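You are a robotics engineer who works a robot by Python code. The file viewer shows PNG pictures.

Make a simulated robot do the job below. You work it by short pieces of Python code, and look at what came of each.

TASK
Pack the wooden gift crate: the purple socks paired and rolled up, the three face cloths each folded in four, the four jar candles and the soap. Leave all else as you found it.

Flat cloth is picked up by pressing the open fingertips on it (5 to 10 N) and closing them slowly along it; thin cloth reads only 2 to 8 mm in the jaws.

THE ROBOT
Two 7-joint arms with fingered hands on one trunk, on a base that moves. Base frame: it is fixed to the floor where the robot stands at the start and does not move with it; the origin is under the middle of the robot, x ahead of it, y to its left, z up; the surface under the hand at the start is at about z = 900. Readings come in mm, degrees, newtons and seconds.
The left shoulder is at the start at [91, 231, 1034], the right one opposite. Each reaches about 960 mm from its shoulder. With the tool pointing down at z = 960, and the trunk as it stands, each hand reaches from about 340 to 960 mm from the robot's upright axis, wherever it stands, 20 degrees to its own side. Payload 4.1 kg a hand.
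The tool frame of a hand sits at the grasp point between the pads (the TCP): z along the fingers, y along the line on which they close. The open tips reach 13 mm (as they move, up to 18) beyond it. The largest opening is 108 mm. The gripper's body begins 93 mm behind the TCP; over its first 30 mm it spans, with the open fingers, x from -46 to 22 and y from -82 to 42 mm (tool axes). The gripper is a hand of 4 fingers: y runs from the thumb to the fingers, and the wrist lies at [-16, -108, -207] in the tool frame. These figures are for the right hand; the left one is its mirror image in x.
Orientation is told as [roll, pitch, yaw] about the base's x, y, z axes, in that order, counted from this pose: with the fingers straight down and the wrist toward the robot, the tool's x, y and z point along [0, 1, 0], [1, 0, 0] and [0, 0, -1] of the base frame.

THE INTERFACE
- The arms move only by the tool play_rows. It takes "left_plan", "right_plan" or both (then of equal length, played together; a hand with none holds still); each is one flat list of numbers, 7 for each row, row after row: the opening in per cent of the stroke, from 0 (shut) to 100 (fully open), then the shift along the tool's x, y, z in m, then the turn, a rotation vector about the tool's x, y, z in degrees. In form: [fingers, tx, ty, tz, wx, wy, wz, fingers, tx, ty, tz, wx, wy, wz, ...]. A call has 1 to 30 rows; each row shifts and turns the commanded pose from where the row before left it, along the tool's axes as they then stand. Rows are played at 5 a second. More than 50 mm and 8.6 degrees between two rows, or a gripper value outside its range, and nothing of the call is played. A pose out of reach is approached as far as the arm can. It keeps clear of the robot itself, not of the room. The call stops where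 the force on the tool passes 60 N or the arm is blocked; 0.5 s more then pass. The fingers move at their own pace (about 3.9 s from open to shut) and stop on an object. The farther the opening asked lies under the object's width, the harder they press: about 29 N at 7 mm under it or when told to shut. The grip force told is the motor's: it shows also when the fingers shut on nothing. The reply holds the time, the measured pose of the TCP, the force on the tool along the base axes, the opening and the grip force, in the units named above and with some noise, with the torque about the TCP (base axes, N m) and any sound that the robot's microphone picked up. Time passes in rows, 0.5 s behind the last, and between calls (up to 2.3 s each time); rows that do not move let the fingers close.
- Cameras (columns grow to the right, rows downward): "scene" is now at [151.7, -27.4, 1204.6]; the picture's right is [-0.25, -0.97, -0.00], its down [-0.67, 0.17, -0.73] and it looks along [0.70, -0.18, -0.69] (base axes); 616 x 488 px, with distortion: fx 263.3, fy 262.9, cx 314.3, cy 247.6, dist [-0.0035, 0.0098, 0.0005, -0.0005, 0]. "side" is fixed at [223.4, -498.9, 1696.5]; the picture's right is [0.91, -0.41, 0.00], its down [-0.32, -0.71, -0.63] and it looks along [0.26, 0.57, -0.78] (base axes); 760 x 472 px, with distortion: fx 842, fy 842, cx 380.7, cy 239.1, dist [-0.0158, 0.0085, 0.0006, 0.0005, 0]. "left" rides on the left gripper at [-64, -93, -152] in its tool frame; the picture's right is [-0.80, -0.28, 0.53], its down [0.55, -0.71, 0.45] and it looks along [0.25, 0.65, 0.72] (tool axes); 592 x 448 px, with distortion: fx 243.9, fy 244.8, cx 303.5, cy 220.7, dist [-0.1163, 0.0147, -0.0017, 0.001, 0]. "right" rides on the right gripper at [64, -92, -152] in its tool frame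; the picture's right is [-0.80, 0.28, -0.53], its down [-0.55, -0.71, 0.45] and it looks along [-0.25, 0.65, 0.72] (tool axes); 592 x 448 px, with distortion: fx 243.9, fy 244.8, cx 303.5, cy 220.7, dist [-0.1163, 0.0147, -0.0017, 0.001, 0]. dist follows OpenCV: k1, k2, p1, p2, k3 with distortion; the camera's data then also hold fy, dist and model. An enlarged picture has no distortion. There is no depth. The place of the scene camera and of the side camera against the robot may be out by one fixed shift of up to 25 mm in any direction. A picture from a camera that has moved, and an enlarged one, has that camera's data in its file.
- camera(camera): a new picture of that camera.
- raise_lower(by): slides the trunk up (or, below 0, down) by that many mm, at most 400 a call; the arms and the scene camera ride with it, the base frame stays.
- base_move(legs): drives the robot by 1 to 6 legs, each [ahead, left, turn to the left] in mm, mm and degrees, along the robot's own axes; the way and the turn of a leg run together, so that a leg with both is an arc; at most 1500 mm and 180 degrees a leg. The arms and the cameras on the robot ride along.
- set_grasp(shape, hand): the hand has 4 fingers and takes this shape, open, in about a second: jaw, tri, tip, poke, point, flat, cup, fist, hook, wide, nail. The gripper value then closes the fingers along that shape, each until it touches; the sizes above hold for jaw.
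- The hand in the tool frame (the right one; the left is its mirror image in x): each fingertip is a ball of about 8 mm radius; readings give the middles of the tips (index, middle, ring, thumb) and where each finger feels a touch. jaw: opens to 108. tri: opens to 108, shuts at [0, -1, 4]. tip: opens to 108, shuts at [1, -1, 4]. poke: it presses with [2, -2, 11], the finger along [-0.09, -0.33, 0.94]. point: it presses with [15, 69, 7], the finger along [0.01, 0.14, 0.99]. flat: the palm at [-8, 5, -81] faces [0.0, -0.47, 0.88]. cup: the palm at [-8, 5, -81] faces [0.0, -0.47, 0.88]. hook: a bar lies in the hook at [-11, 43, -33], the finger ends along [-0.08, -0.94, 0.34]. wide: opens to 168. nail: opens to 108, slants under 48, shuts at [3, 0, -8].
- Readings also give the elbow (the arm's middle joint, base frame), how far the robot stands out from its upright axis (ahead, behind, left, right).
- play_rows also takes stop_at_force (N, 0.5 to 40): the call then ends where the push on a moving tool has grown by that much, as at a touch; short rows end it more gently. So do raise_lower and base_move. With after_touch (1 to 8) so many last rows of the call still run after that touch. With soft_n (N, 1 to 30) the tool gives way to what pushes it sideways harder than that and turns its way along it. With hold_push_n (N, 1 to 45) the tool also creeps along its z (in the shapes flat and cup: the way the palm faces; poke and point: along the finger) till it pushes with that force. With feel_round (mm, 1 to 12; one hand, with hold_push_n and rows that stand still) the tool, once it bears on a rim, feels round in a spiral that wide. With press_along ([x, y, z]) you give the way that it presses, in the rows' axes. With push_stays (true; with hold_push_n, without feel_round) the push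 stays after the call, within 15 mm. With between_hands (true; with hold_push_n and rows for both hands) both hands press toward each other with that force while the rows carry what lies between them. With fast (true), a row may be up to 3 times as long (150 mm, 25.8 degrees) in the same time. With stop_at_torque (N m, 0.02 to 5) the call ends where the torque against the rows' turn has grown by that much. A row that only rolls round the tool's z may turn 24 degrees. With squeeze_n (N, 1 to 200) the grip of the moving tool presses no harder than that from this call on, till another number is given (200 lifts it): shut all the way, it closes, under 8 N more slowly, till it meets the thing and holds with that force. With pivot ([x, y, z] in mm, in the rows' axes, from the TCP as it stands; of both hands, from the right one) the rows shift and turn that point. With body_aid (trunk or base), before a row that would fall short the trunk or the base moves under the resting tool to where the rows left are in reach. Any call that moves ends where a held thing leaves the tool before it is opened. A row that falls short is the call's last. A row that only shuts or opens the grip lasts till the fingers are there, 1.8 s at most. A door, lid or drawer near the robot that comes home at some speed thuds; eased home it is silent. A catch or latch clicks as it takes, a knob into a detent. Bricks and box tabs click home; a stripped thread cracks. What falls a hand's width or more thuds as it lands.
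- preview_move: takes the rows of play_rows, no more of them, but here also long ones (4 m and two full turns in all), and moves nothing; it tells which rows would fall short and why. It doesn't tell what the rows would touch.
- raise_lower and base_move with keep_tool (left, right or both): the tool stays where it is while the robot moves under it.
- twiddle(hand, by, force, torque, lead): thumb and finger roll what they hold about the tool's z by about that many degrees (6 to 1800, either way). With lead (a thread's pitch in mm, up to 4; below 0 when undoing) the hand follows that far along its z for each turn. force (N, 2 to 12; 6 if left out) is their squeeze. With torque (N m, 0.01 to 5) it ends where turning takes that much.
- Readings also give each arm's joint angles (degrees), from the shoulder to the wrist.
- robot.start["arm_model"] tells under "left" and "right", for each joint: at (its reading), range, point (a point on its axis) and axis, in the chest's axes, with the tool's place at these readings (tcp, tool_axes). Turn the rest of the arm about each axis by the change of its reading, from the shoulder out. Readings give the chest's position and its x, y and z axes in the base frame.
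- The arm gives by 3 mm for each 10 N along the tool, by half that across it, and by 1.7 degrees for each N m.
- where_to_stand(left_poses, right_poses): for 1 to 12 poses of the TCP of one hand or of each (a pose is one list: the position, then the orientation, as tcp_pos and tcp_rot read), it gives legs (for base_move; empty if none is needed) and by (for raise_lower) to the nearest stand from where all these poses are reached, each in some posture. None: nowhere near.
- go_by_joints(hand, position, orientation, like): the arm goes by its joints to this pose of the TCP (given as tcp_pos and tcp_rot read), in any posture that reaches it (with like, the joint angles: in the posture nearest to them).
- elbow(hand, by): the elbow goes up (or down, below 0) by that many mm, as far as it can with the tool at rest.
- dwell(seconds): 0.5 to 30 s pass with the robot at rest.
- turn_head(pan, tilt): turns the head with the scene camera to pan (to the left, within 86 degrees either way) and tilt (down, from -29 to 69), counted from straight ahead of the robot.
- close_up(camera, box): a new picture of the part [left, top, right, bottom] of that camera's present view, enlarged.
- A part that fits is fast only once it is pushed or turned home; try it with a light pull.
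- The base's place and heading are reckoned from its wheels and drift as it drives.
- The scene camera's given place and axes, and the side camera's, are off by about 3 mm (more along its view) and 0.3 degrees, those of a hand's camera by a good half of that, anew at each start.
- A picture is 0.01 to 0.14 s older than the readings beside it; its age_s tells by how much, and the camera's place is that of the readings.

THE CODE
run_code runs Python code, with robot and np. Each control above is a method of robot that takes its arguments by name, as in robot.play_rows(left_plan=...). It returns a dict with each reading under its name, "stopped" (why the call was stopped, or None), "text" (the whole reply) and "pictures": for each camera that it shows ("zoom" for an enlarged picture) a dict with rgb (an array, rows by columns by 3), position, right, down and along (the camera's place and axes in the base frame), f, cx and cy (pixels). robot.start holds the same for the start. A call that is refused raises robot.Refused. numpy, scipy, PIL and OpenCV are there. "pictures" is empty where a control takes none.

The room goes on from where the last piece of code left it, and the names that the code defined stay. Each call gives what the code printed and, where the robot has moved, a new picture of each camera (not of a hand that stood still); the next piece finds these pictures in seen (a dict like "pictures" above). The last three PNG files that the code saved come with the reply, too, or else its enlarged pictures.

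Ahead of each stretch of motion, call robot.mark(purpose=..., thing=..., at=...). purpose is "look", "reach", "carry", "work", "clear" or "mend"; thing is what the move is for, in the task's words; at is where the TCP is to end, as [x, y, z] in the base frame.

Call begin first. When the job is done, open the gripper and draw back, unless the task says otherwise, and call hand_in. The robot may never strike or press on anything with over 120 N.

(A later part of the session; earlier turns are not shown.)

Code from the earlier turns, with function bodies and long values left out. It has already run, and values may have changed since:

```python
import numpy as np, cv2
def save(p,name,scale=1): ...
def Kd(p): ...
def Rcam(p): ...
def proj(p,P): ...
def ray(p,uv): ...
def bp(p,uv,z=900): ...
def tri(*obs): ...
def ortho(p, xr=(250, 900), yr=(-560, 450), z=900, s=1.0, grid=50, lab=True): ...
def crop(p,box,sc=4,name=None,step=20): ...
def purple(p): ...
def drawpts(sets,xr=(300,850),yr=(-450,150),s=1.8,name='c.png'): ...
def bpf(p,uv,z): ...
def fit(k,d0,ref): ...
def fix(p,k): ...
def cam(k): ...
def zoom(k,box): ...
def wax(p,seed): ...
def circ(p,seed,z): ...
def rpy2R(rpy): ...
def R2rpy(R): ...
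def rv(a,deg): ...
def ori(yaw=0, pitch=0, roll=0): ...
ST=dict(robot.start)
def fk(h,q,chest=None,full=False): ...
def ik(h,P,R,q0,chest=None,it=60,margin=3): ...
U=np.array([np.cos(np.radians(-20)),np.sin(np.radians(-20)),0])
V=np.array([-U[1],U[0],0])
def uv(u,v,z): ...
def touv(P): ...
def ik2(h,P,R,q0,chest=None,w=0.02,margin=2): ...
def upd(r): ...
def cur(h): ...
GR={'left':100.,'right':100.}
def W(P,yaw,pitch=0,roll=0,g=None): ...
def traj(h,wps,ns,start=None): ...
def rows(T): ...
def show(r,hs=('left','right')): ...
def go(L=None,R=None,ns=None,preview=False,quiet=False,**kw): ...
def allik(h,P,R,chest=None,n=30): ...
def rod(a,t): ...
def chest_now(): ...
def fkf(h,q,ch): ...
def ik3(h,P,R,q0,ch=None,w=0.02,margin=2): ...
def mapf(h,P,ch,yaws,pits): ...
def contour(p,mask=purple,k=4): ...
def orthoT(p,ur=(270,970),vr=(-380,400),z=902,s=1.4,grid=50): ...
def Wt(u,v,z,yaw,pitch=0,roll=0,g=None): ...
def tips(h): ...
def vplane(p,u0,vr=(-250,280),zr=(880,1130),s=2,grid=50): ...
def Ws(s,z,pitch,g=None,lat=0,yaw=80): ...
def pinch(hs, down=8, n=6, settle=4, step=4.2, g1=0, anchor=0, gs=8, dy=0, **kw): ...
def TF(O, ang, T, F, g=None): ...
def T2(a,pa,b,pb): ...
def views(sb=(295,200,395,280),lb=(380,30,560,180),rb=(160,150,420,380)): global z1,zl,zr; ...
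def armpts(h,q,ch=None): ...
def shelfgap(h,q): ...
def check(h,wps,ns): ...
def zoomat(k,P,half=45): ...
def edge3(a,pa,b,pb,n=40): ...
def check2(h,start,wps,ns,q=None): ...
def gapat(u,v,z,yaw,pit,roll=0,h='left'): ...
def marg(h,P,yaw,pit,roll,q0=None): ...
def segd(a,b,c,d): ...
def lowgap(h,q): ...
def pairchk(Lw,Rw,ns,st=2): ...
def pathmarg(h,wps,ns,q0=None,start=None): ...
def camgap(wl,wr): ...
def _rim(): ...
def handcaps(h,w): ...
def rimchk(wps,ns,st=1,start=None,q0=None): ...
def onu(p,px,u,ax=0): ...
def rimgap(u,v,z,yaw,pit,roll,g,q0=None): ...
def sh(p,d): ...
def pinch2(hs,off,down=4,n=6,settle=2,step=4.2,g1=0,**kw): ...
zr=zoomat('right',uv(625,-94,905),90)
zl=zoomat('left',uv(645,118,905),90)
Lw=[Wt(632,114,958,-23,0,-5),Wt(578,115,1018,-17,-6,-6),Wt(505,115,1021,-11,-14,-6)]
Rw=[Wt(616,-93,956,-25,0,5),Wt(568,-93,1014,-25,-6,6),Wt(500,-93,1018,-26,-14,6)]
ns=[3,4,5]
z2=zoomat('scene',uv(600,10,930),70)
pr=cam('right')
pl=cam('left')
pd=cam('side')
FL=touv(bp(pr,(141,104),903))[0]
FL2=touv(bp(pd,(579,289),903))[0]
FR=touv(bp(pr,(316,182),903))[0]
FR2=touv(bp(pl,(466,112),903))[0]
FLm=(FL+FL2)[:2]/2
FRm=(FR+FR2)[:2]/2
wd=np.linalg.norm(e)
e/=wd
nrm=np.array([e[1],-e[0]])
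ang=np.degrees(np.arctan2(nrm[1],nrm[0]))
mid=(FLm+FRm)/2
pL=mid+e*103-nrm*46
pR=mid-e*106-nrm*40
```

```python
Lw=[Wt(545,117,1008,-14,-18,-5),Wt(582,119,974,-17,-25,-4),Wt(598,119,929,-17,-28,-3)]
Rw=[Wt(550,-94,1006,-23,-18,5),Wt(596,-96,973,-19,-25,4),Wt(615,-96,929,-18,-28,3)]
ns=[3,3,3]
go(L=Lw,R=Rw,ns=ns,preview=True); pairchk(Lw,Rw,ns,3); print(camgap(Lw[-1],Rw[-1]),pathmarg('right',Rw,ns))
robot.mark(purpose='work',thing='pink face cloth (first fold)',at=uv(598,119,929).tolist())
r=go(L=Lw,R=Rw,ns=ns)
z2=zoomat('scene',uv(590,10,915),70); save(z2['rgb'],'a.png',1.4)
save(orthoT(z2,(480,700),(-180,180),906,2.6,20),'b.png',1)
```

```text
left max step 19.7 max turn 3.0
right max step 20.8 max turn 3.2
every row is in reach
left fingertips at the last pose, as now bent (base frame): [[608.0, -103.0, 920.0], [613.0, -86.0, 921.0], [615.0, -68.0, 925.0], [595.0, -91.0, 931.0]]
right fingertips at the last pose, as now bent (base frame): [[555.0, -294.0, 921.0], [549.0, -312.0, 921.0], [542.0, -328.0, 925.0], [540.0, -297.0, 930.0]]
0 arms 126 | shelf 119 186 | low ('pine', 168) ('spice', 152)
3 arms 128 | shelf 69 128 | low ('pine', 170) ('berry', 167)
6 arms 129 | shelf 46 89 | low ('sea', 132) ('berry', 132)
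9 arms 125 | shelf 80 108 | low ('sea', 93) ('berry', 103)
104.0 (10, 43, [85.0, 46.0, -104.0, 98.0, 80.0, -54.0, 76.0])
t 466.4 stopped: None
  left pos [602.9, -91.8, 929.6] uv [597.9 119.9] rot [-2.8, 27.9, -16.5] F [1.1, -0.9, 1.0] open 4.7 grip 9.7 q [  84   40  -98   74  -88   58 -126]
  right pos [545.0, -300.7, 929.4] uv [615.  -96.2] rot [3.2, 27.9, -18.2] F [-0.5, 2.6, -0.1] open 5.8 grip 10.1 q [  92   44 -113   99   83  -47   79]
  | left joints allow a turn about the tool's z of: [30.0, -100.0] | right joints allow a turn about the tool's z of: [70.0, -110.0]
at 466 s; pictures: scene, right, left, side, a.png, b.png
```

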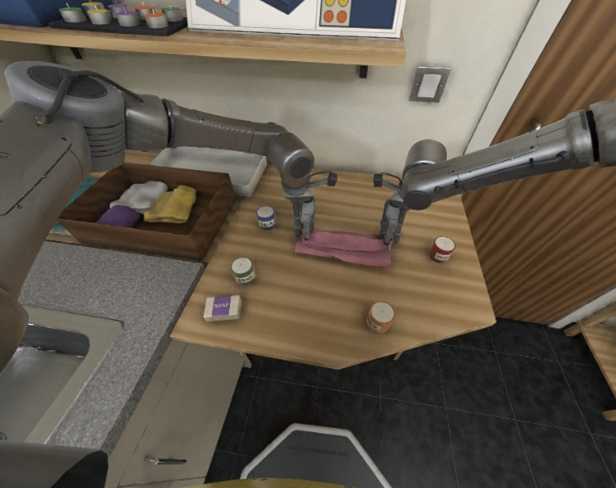

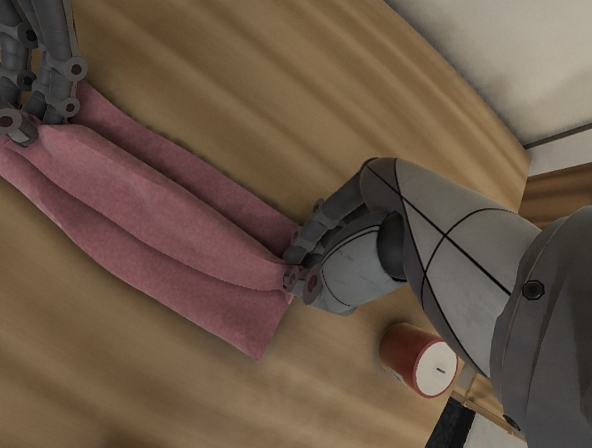

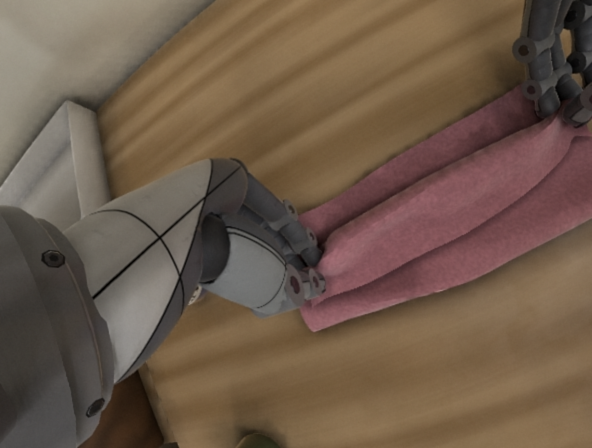

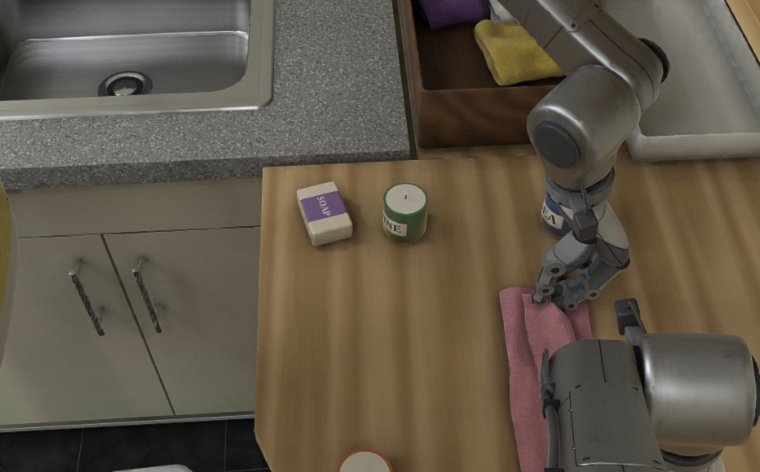

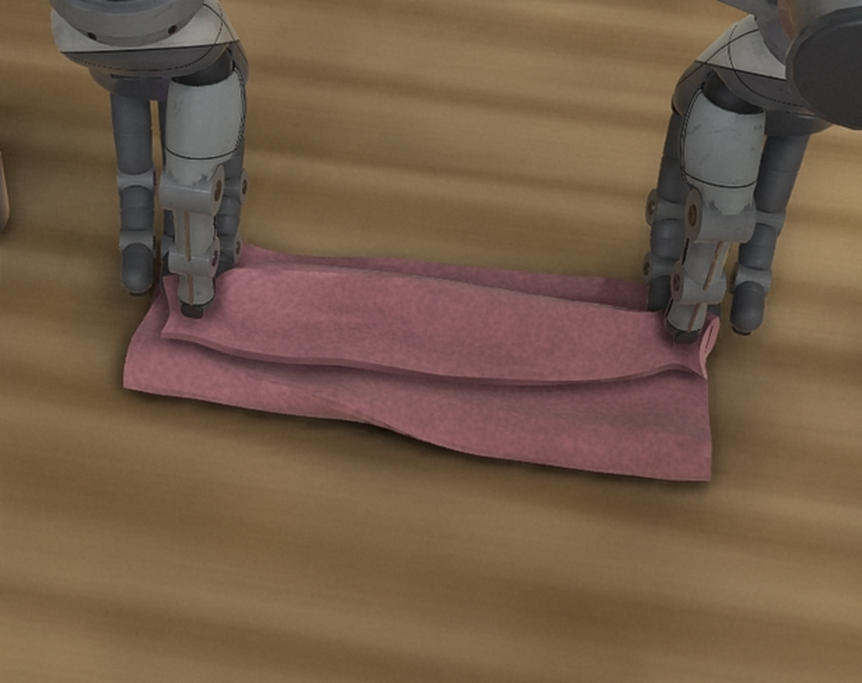

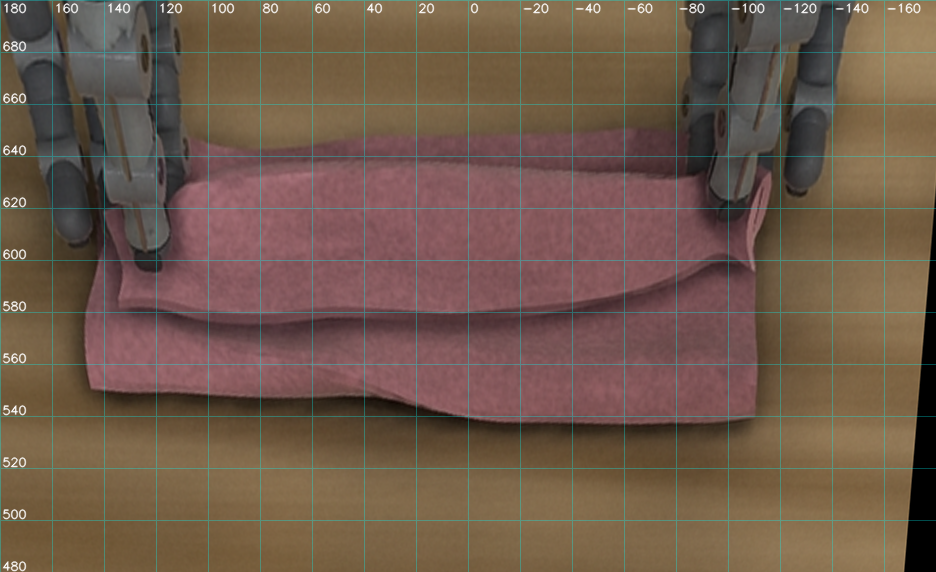

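```python
zs=zoomat('side',uv(595,115,915),75); save(zs['rgb'],'a.png',1.3)
z3=zoomat('scene',uv(590,110,915),26); save(z3['rgb'],'b.png',1.4)
zr=zoomat('right',uv(590,90,915),75); save(zr['rgb'],'c.png',1.5)
print(tips('left'),tips('right'))
```

```text
[[605.5 112.4 922.5]
 [604.1 130.5 919.8]
 [600.5 147.6 926.7]
 [589.3 118.8 930.9]] [[ 622.4  -87.8  921.7]
 [ 621.4 -106.4  922. ]
 [ 620.1 -123.1  925.3]
 [ 607.8  -95.3  930.9]]
at 466 s; pictures: a.png, b.png, c.png
```

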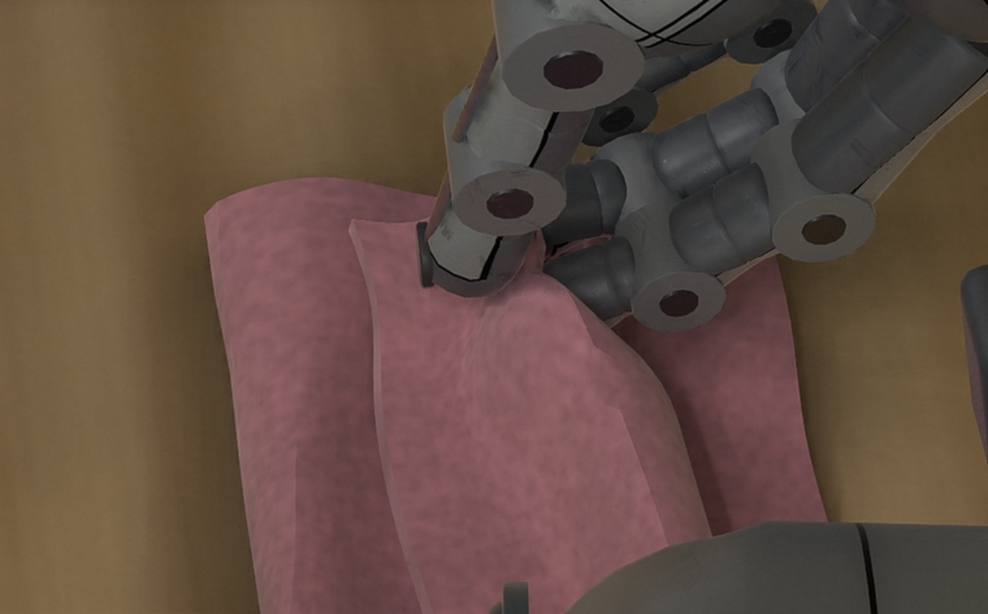

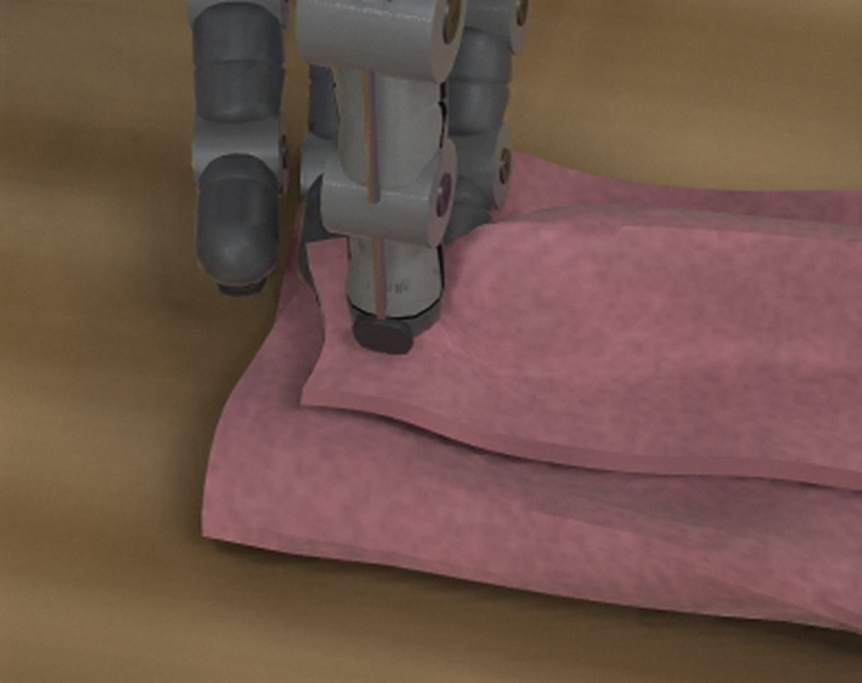

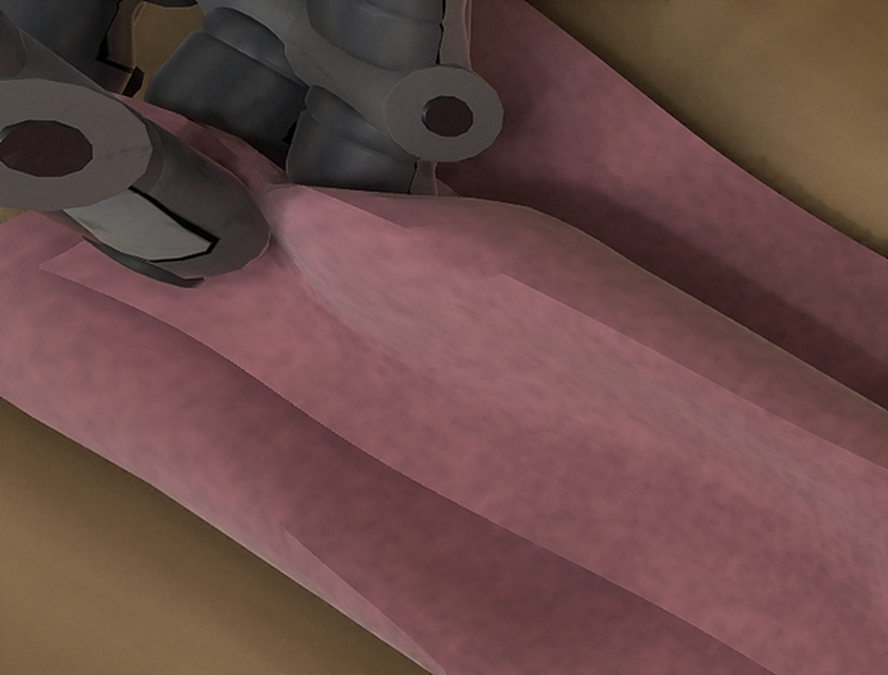

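```python
f=lambda p,s: np.array(p)/s
print('fold corner L',T2(zs,f((205,218),1.3),z3,f((203,535),1.4)))
print('hook corner L',T2(zs,f((350,228),1.3),z3,f((302,402),1.4)),T2(zr,f((38,266),1.5),z3,f((302,402),1.4)))
print('far edge',touv(bp(zs,[f((778,258),1.3),f((800,400),1.3),f((826,518),1.3)],903)))
print('fold',touv(bp(zs,[f((225,330),1.3),f((240,470),1.3),f((258,610),1.3)],909)))
print('hook edge',touv(bp(zs,[f((372,330),1.3),f((385,470),1.3),f((420,610),1.3)],925)))
print('hook bend',touv(bp(zs,[f((620,335),1.3),f((665,395),1.3),f((710,530),1.3)],925)))
zR=zoomat('scene',uv(595,-90,915),26); save(zR['rgb'],'a.png',1.4)
zr3=zoomat('right',uv(590,-85,915),110); save(zr3['rgb'],'b.png',1.4)
zl=zoomat('left',uv(590,100,915),110); save(zl['rgb'],'c.png',1.4)
```

```text
fold corner L ([551.9, 144.9, 903.8], [0.2, 0.2])
hook corner L ([572.6, 131.6, 917.1], [0.1, 0.1]) ([571.9, 132.1, 919.3], [1.3, 1.3])
far edge [[647.8 129.7 903. ]
 [644.9 101.1 903. ]
 [643.9  77.9 903. ]]
fold [[550.2 118.2 909. ]
 [548.1  90.6 909. ]
 [546.4  64.1 909. ]]
hook edge [[570.6 105.8 925. ]
 [567.8  78.8 925. ]
 [568.5  52.7 925. ]]
hook bend [[610.8 101.8 925. ]
 [615.7  89.7 925. ]
 [617.3  63.8 925. ]]
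at 466 s; pictures: a.png, b.png, c.png
```

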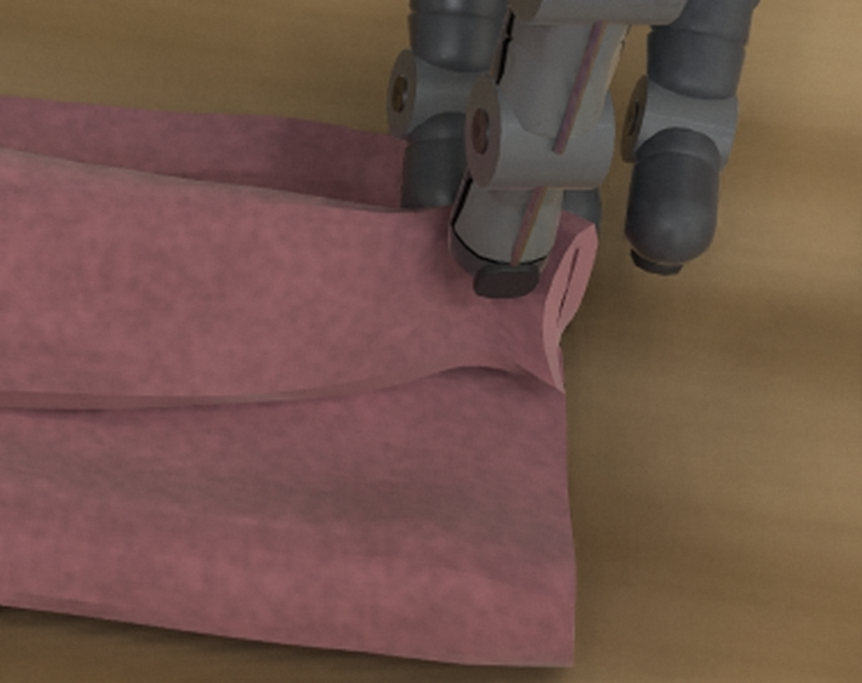

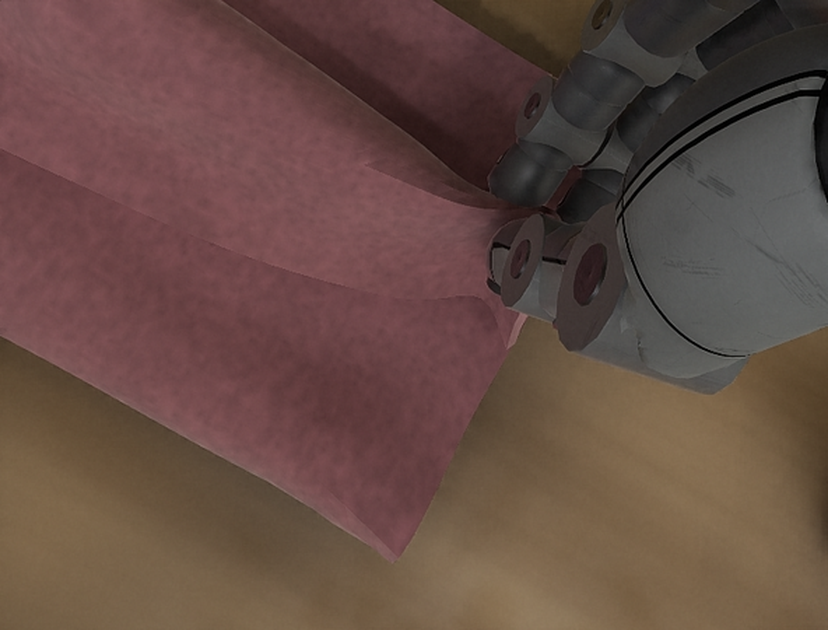

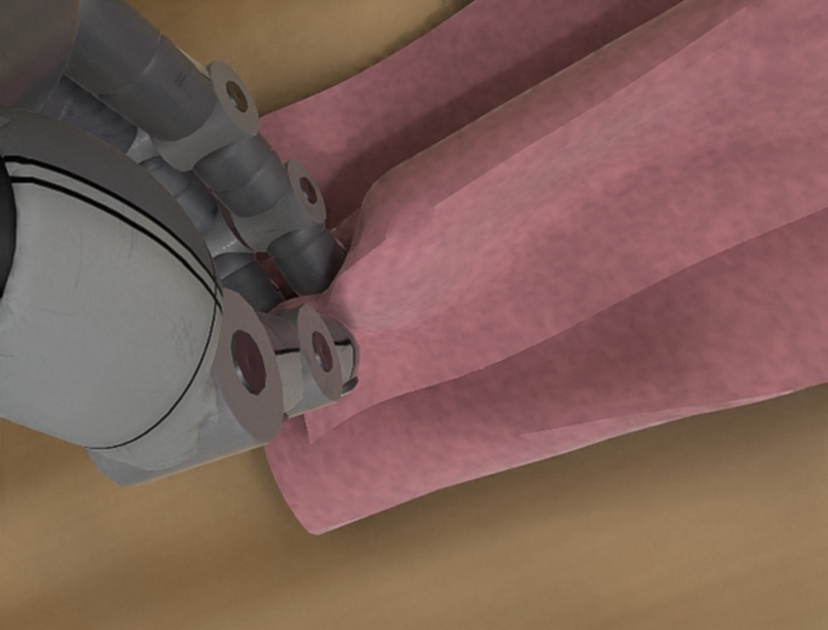

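```python
Lw=[Wt(578,119,939,-17,-28,-3),Wt(560,119,934,-17,-27,-3)]
Rw=[Wt(608,-96,934,-18,-28,3),Wt(602,-96,931,-18,-27,3)]
robot.mark(purpose='work',thing='pink face cloth (first fold)',at=uv(560,119,934).tolist())
r=go(L=Lw,R=Rw,ns=[2,2])
z2=zoomat('scene',uv(585,10,915),70); save(z2['rgb'],'a.png',1.4)
save(orthoT(z2,(480,700),(-180,180),906,2.6,20),'b.png',1)
zs=zoomat('side',uv(580,100,915),80); save(zs['rgb'],'c.png',1.3)
```

```text
t 467.7 stopped: None
  left pos [567.4, -79.9, 933.8] uv [560.5 119. ] rot [-2.8, 27.2, -17.0] F [2.4, -2.0, -0.7] open 3.4 grip 9.9 q [  85   43  -99   84  -92   57 -118]
  right pos [532.8, -296.3, 931.4] uv [602.  -96.2] rot [3.0, 27.1, -17.8] F [0.0, 2.4, -1.0] open 4.7 grip 10.3 q [  92   46 -113  103   80  -47   83]
  | left joints allow a turn about the tool's z of: [30.0, -110.0] | right joints allow a turn about the tool's z of: [120.0, -120.0]
at 468 s; pictures: scene, right, left, side, a.png, b.png, c.png
```

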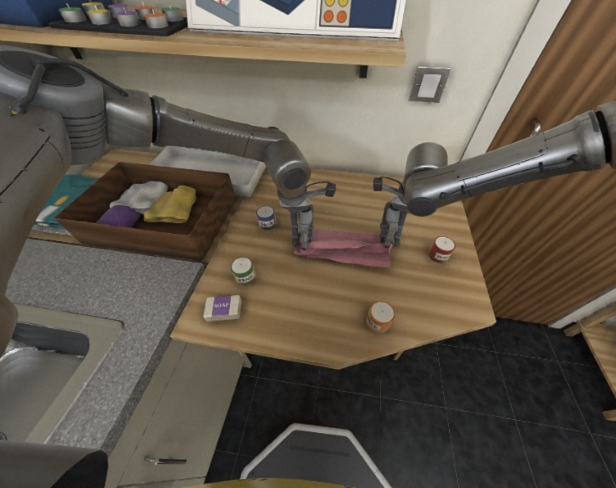

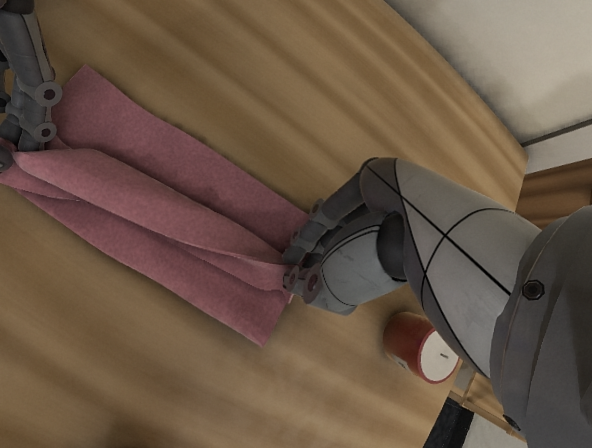

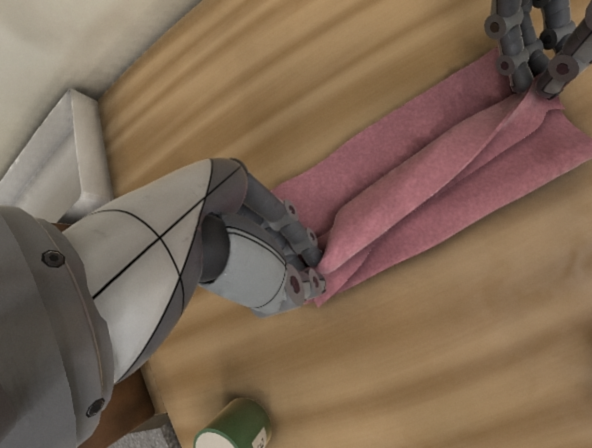

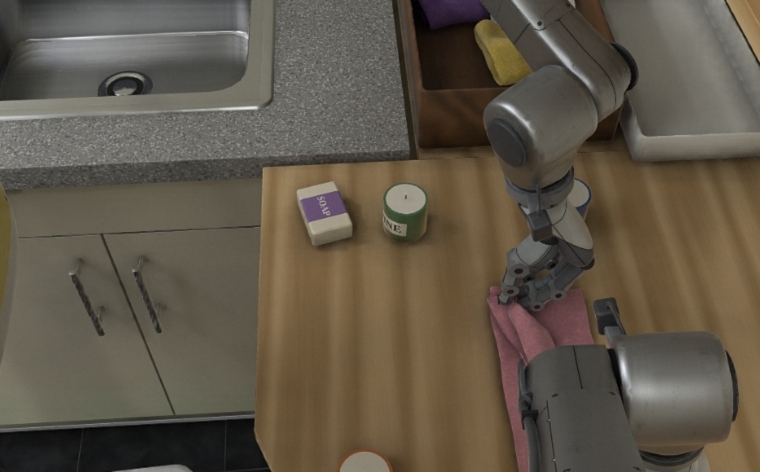

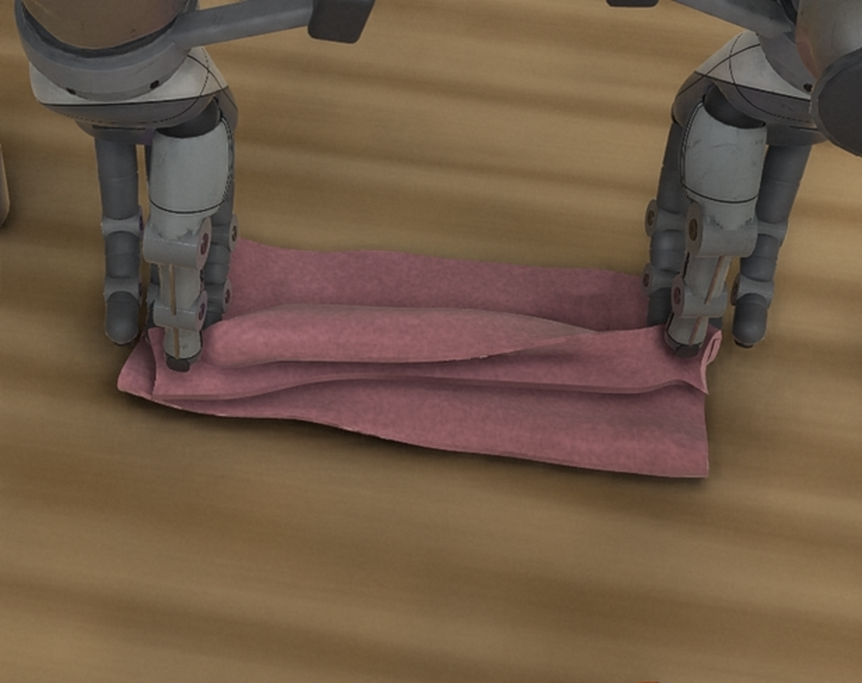

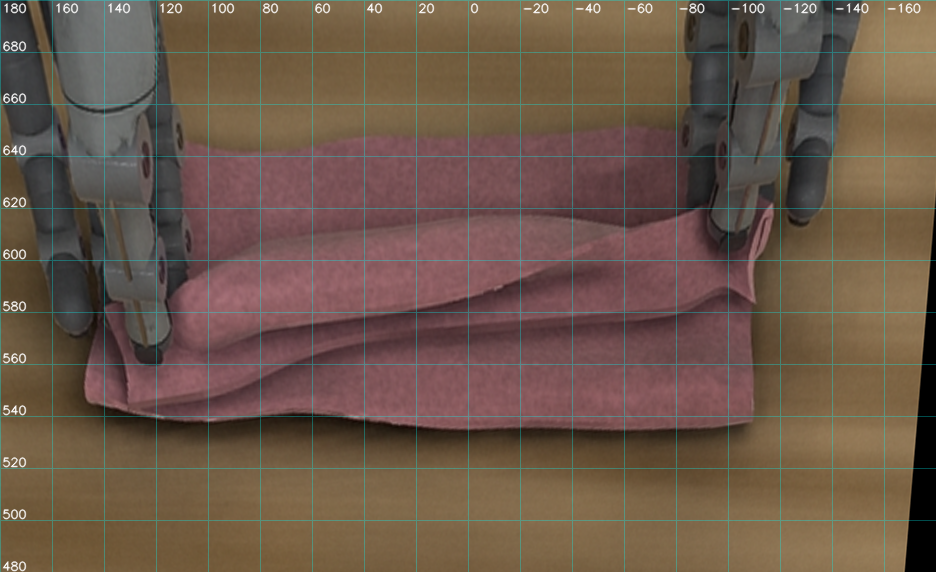

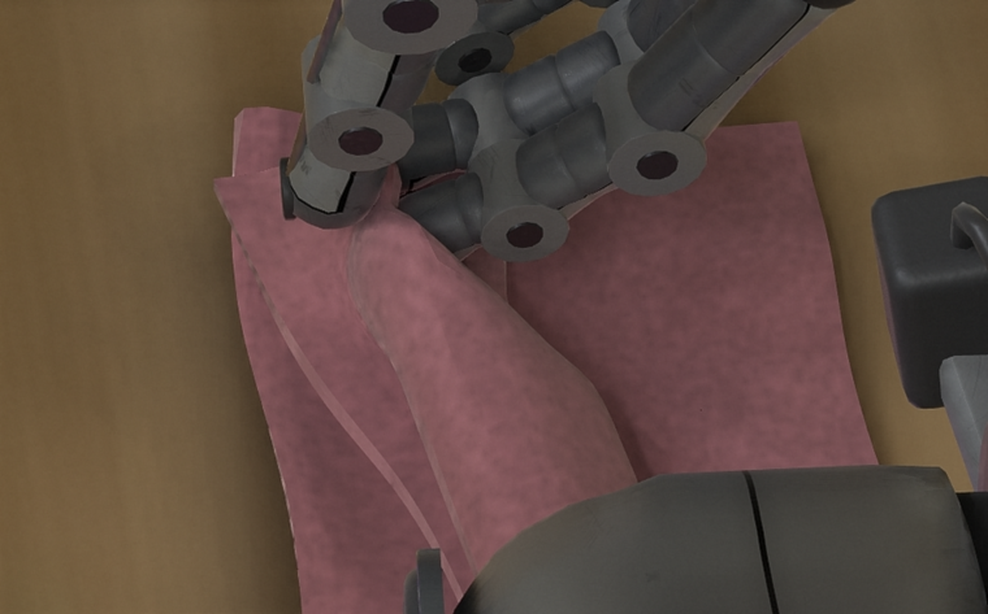

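```python
Lw=[Wt(550,119,968,-16,-22,-4),Wt(524,119,996,-14,-16,-5),Wt(500,118,974,-13,-14,-5)]
Rw=[Wt(584,-96,966,-20,-22,4),Wt(545,-96,995,-22,-16,5),Wt(512,-96,985,-23,-14,5)]
ns=[2,3,3]
go(L=Lw,R=Rw,ns=ns,preview=True); pairchk(Lw,Rw,ns,4)
robot.mark(purpose='mend',thing='pink face cloth (first fold)',at=uv(500,118,974).tolist())
r=go(L=Lw,R=Rw,ns=ns)
z2=zoomat('scene',uv(560,10,930),70); save(z2['rgb'],'a.png',1.4)
zs=zoomat('side',uv(560,110,925),90); save(zs['rgb'],'b.png',1.3)
zr=zoomat('right',uv(560,20,925),200); save(zr['rgb'],'c.png',1.5)
```

```text
left max step 21.3 max turn 3.4
right max step 23.5 max turn 3.5
every row is in reach
left fingertips at the last pose, as now bent (base frame): [[517.0, -70.0, 968.0], [521.0, -53.0, 966.0], [521.0, -35.0, 970.0], [502.0, -59.0, 972.0]]
right fingertips at the last pose, as now bent (base frame): [[460.0, -260.0, 979.0], [452.0, -276.0, 978.0], [442.0, -292.0, 981.0], [443.0, -262.0, 984.0]]
0 arms 128 | shelf 86 111 | low ('sea', 107) ('berry', 102)
4 arms 133 | shelf 86 129 | low ('pine', 152) ('berry', 151)
8 arms 130 | shelf 135 184 | low ('pine', 129) ('spice', 131)
t 469.8 stopped: None
  left pos [509.9, -60.5, 973.6] uv [499.8 117.5] rot [-5.2, 14.2, -13.1] F [1.7, 0.4, 0.9] open 4.1 grip 9.9 q [  92   49 -101  110 -114   58  -84]
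  right pos [448.0, -265.4, 984.1] uv [511.8 -96.2] rot [5.0, 13.8, -22.8] F [0.9, 2.1, -1.1] open 5.2 grip 10.1 q [  92   57 -113  132   46  -59  118]
  | left joints allow a turn about the tool's z of: [40.0, -320.0] | right joints allow a turn about the tool's z of: [130.0, -360.0]
at 470 s; pictures: scene, right, left, side, a.png, b.png, c.png
```

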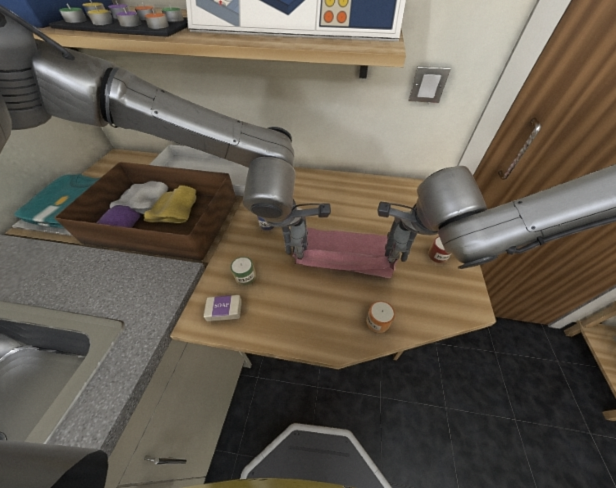

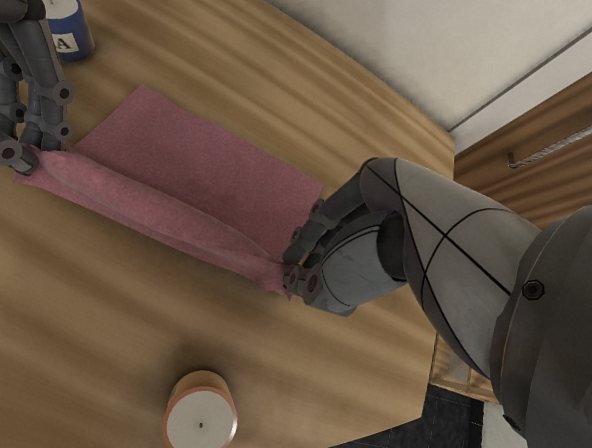

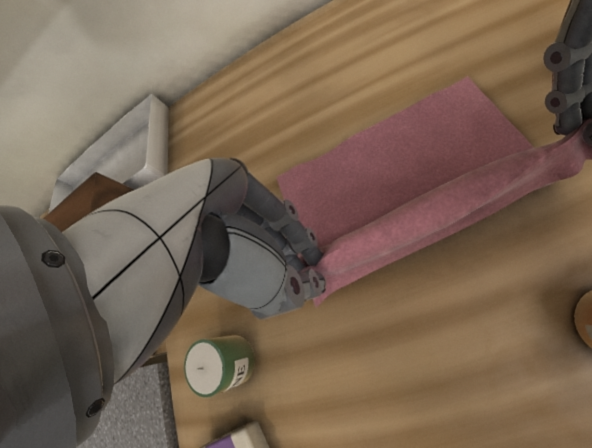

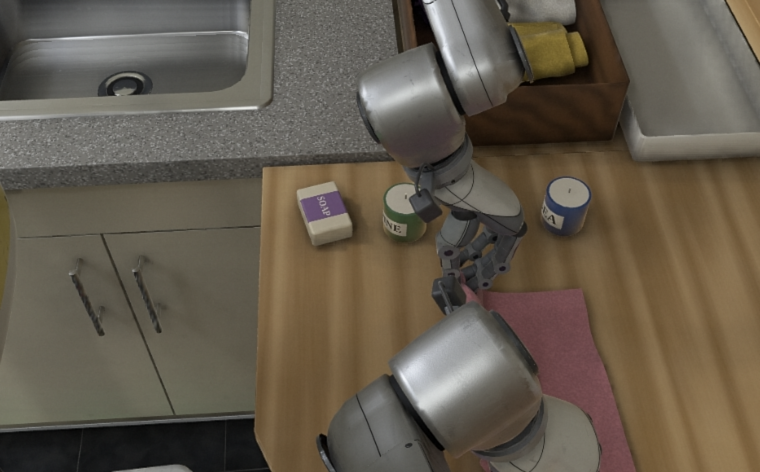

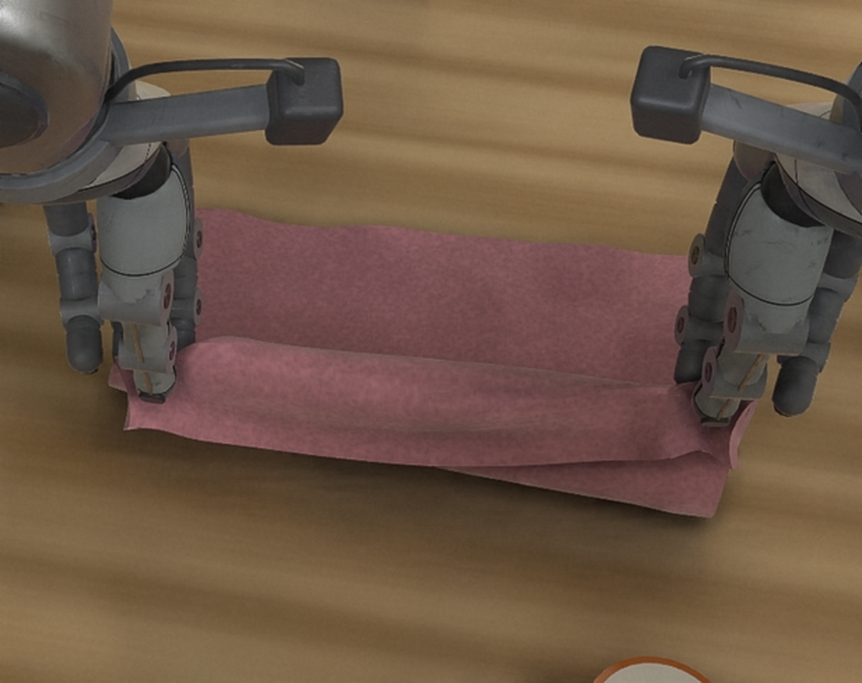

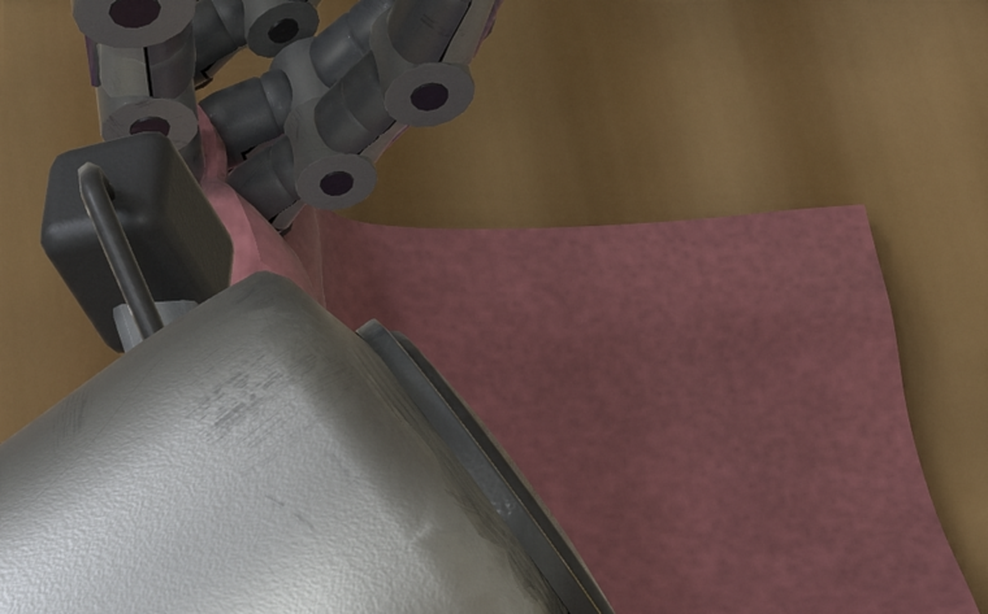

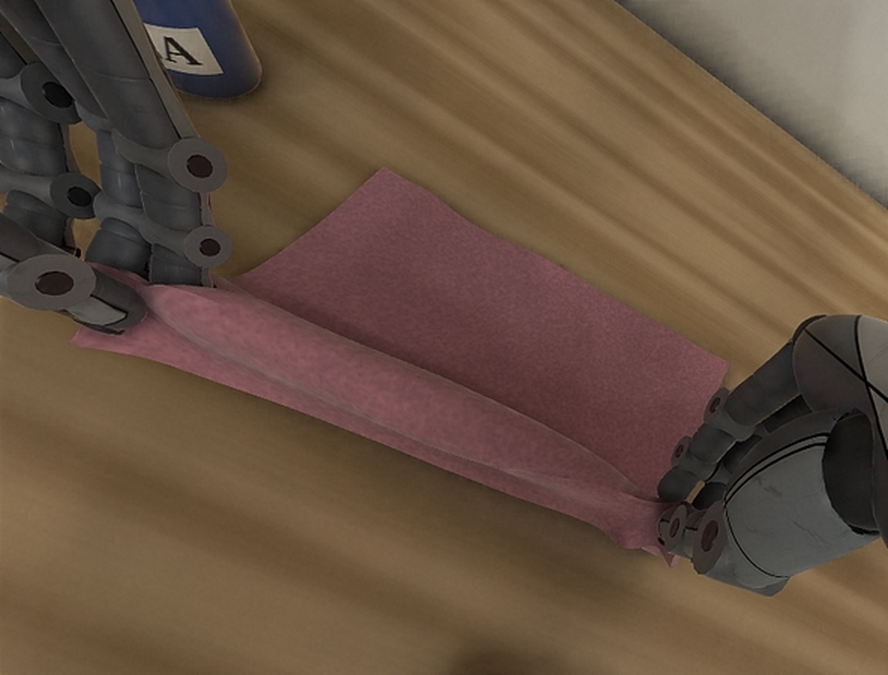

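```python
print('right fold',touv(bp(z2,f((712,516),1.4),905)), touv(bp(z2,f((440,468),1.4),905)))
print('left crease',touv(bp(zs,[f((322,210),1.3),f((325,305),1.3)],905)),touv(bp(zs,[f((322,210),1.3)],920)), T2(zs,f((320,208),1.3),zr,f((215,275),1.5)))
print('far-left',touv(bp(zs,f((863,206),1.3),903)),touv(bp(zr,f((385,167),1.5),903)),'far right',touv(bp(zr,f((726,362),1.5),903)))
print('left lower corner',T2(zs,f((320,208),1.3),z2,f((108,380),1.4)),[onu(z2,f((108,380),1.4),z,2).tolist() for z in (905,920,935,950)])
z3=zoomat('scene',uv(510,115,950),26); save(z3['rgb'],'a.png',1.4)
zr4=zoomat('right',uv(520,115,940),60); save(zr4['rgb'],'b.png',1.5)
zl=zoomat('left',uv(520,-90,940),70); save(zl['rgb'],'c.png',1.5)
```

```text
right fold [[ 506.3 -110.8  905. ]] [[512.8   1.4 905. ]]
left crease [[533.8 150.2 905. ]
 [530.9 126.8 905. ]] [[530.8 139.7 920. ]] ([526.1, 126.8, 940.2], [0.8, 0.8])
far-left [[645.6 144.3 903. ]] [[647.4 144.8 903. ]] far right [[ 652.1 -107.1  903. ]]
left lower corner ([532.7, 147.5, 910.1], [0.3, 0.3]) [[537.0, 149.0, 905.0], [526.0, 145.0, 920.0], [514.0, 142.0, 935.0], [503.0, 139.0, 950.0]]
at 470 s; pictures: a.png, b.png, c.png
```

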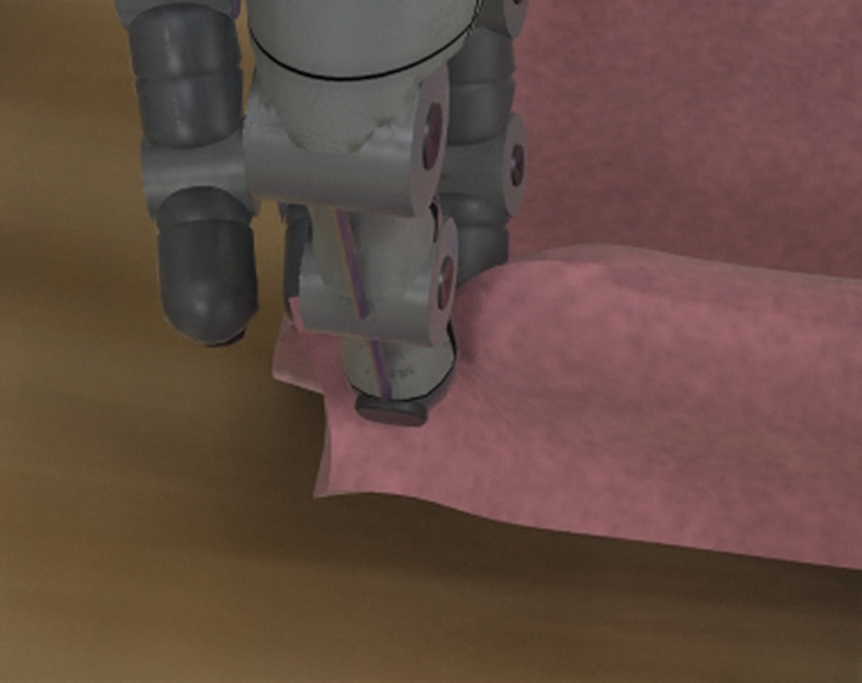

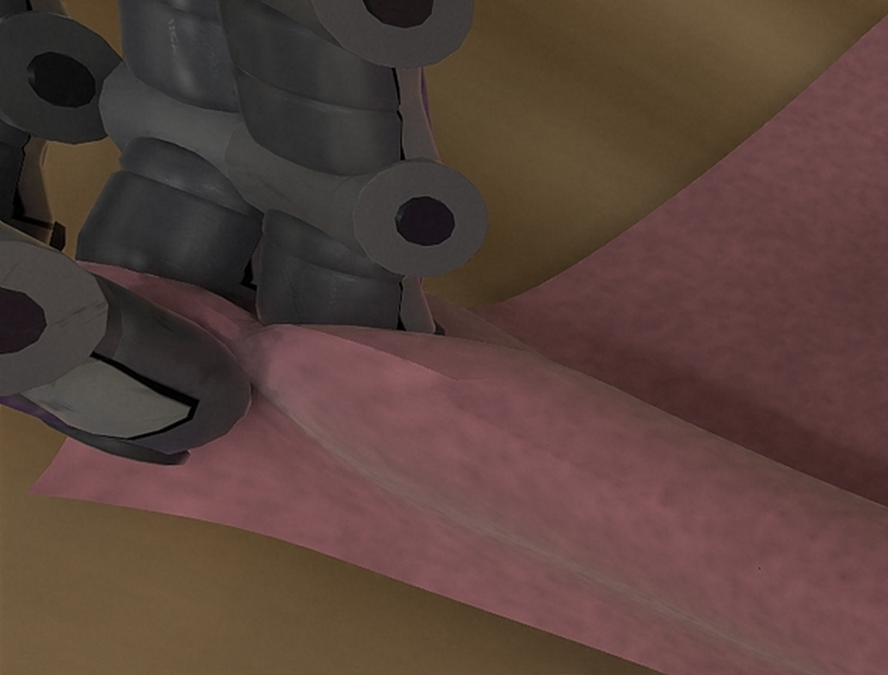

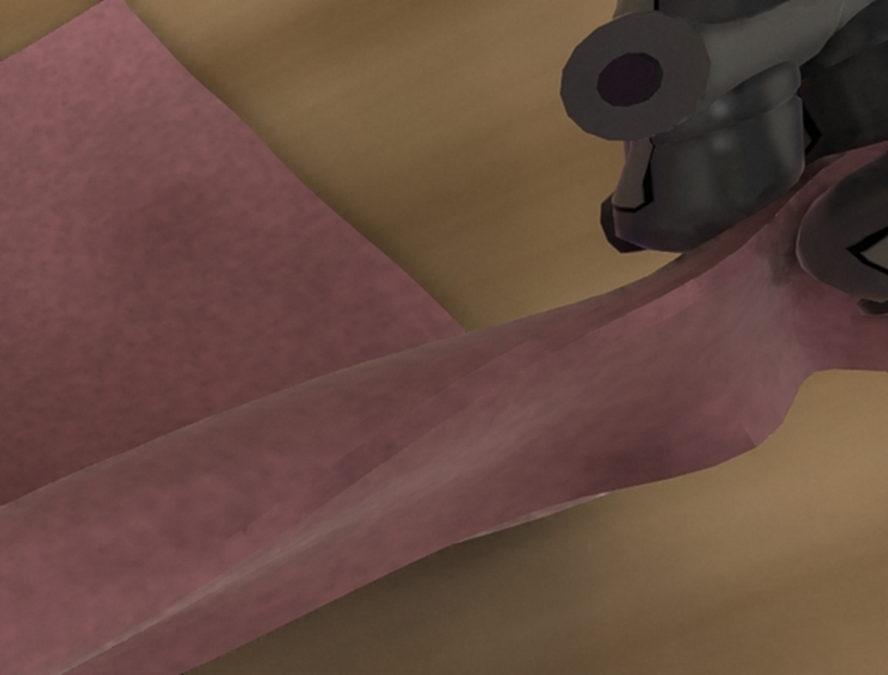

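```python
Lw=[Wt(538,119,992,-14,-18,-5),Wt(583,119,972,-17,-25,-4),Wt(604,119,930,-17,-28,-3)]
Rw=[Wt(545,-96,985,-22,-18,5),Wt(588,-96,966,-19,-25,4),Wt(608,-96,930,-18,-28,3)]
ns=[3,3,3]
robot.mark(purpose='work',thing='pink face cloth (first fold)',at=uv(604,119,930).tolist())
r=go(L=Lw,R=Rw,ns=ns)
z2=zoomat('scene',uv(585,10,915),70); save(z2['rgb'],'a.png',1.4)
save(orthoT(z2,(480,700),(-180,180),906,2.6,20),'b.png',1)
zs=zoomat('side',uv(585,105,915),80); save(zs['rgb'],'c.png',1.3)
```

```text
t 472.5 stopped: None
  left pos [608.1, -94.2, 930.9] uv [603.6 119.5] rot [-3.4, 27.7, -17.0] F [-0.3, -0.3, 0.8] open 4.0 grip 9.8 q [  84   39  -98   73  -87   57 -127]
  right pos [538.8, -298.4, 930.2] uv [608.4 -96.1] rot [3.0, 28.1, -18.4] F [-0.8, 2.1, -0.5] open 5.0 grip 10.2 q [  92   44 -114  101   83  -46   80]
  | left joints allow a turn about the tool's z of: [30.0, -90.0] | right joints allow a turn about the tool's z of: [60.0, -110.0]
at 472 s; pictures: scene, right, left, side, a.png, b.png, c.png
```

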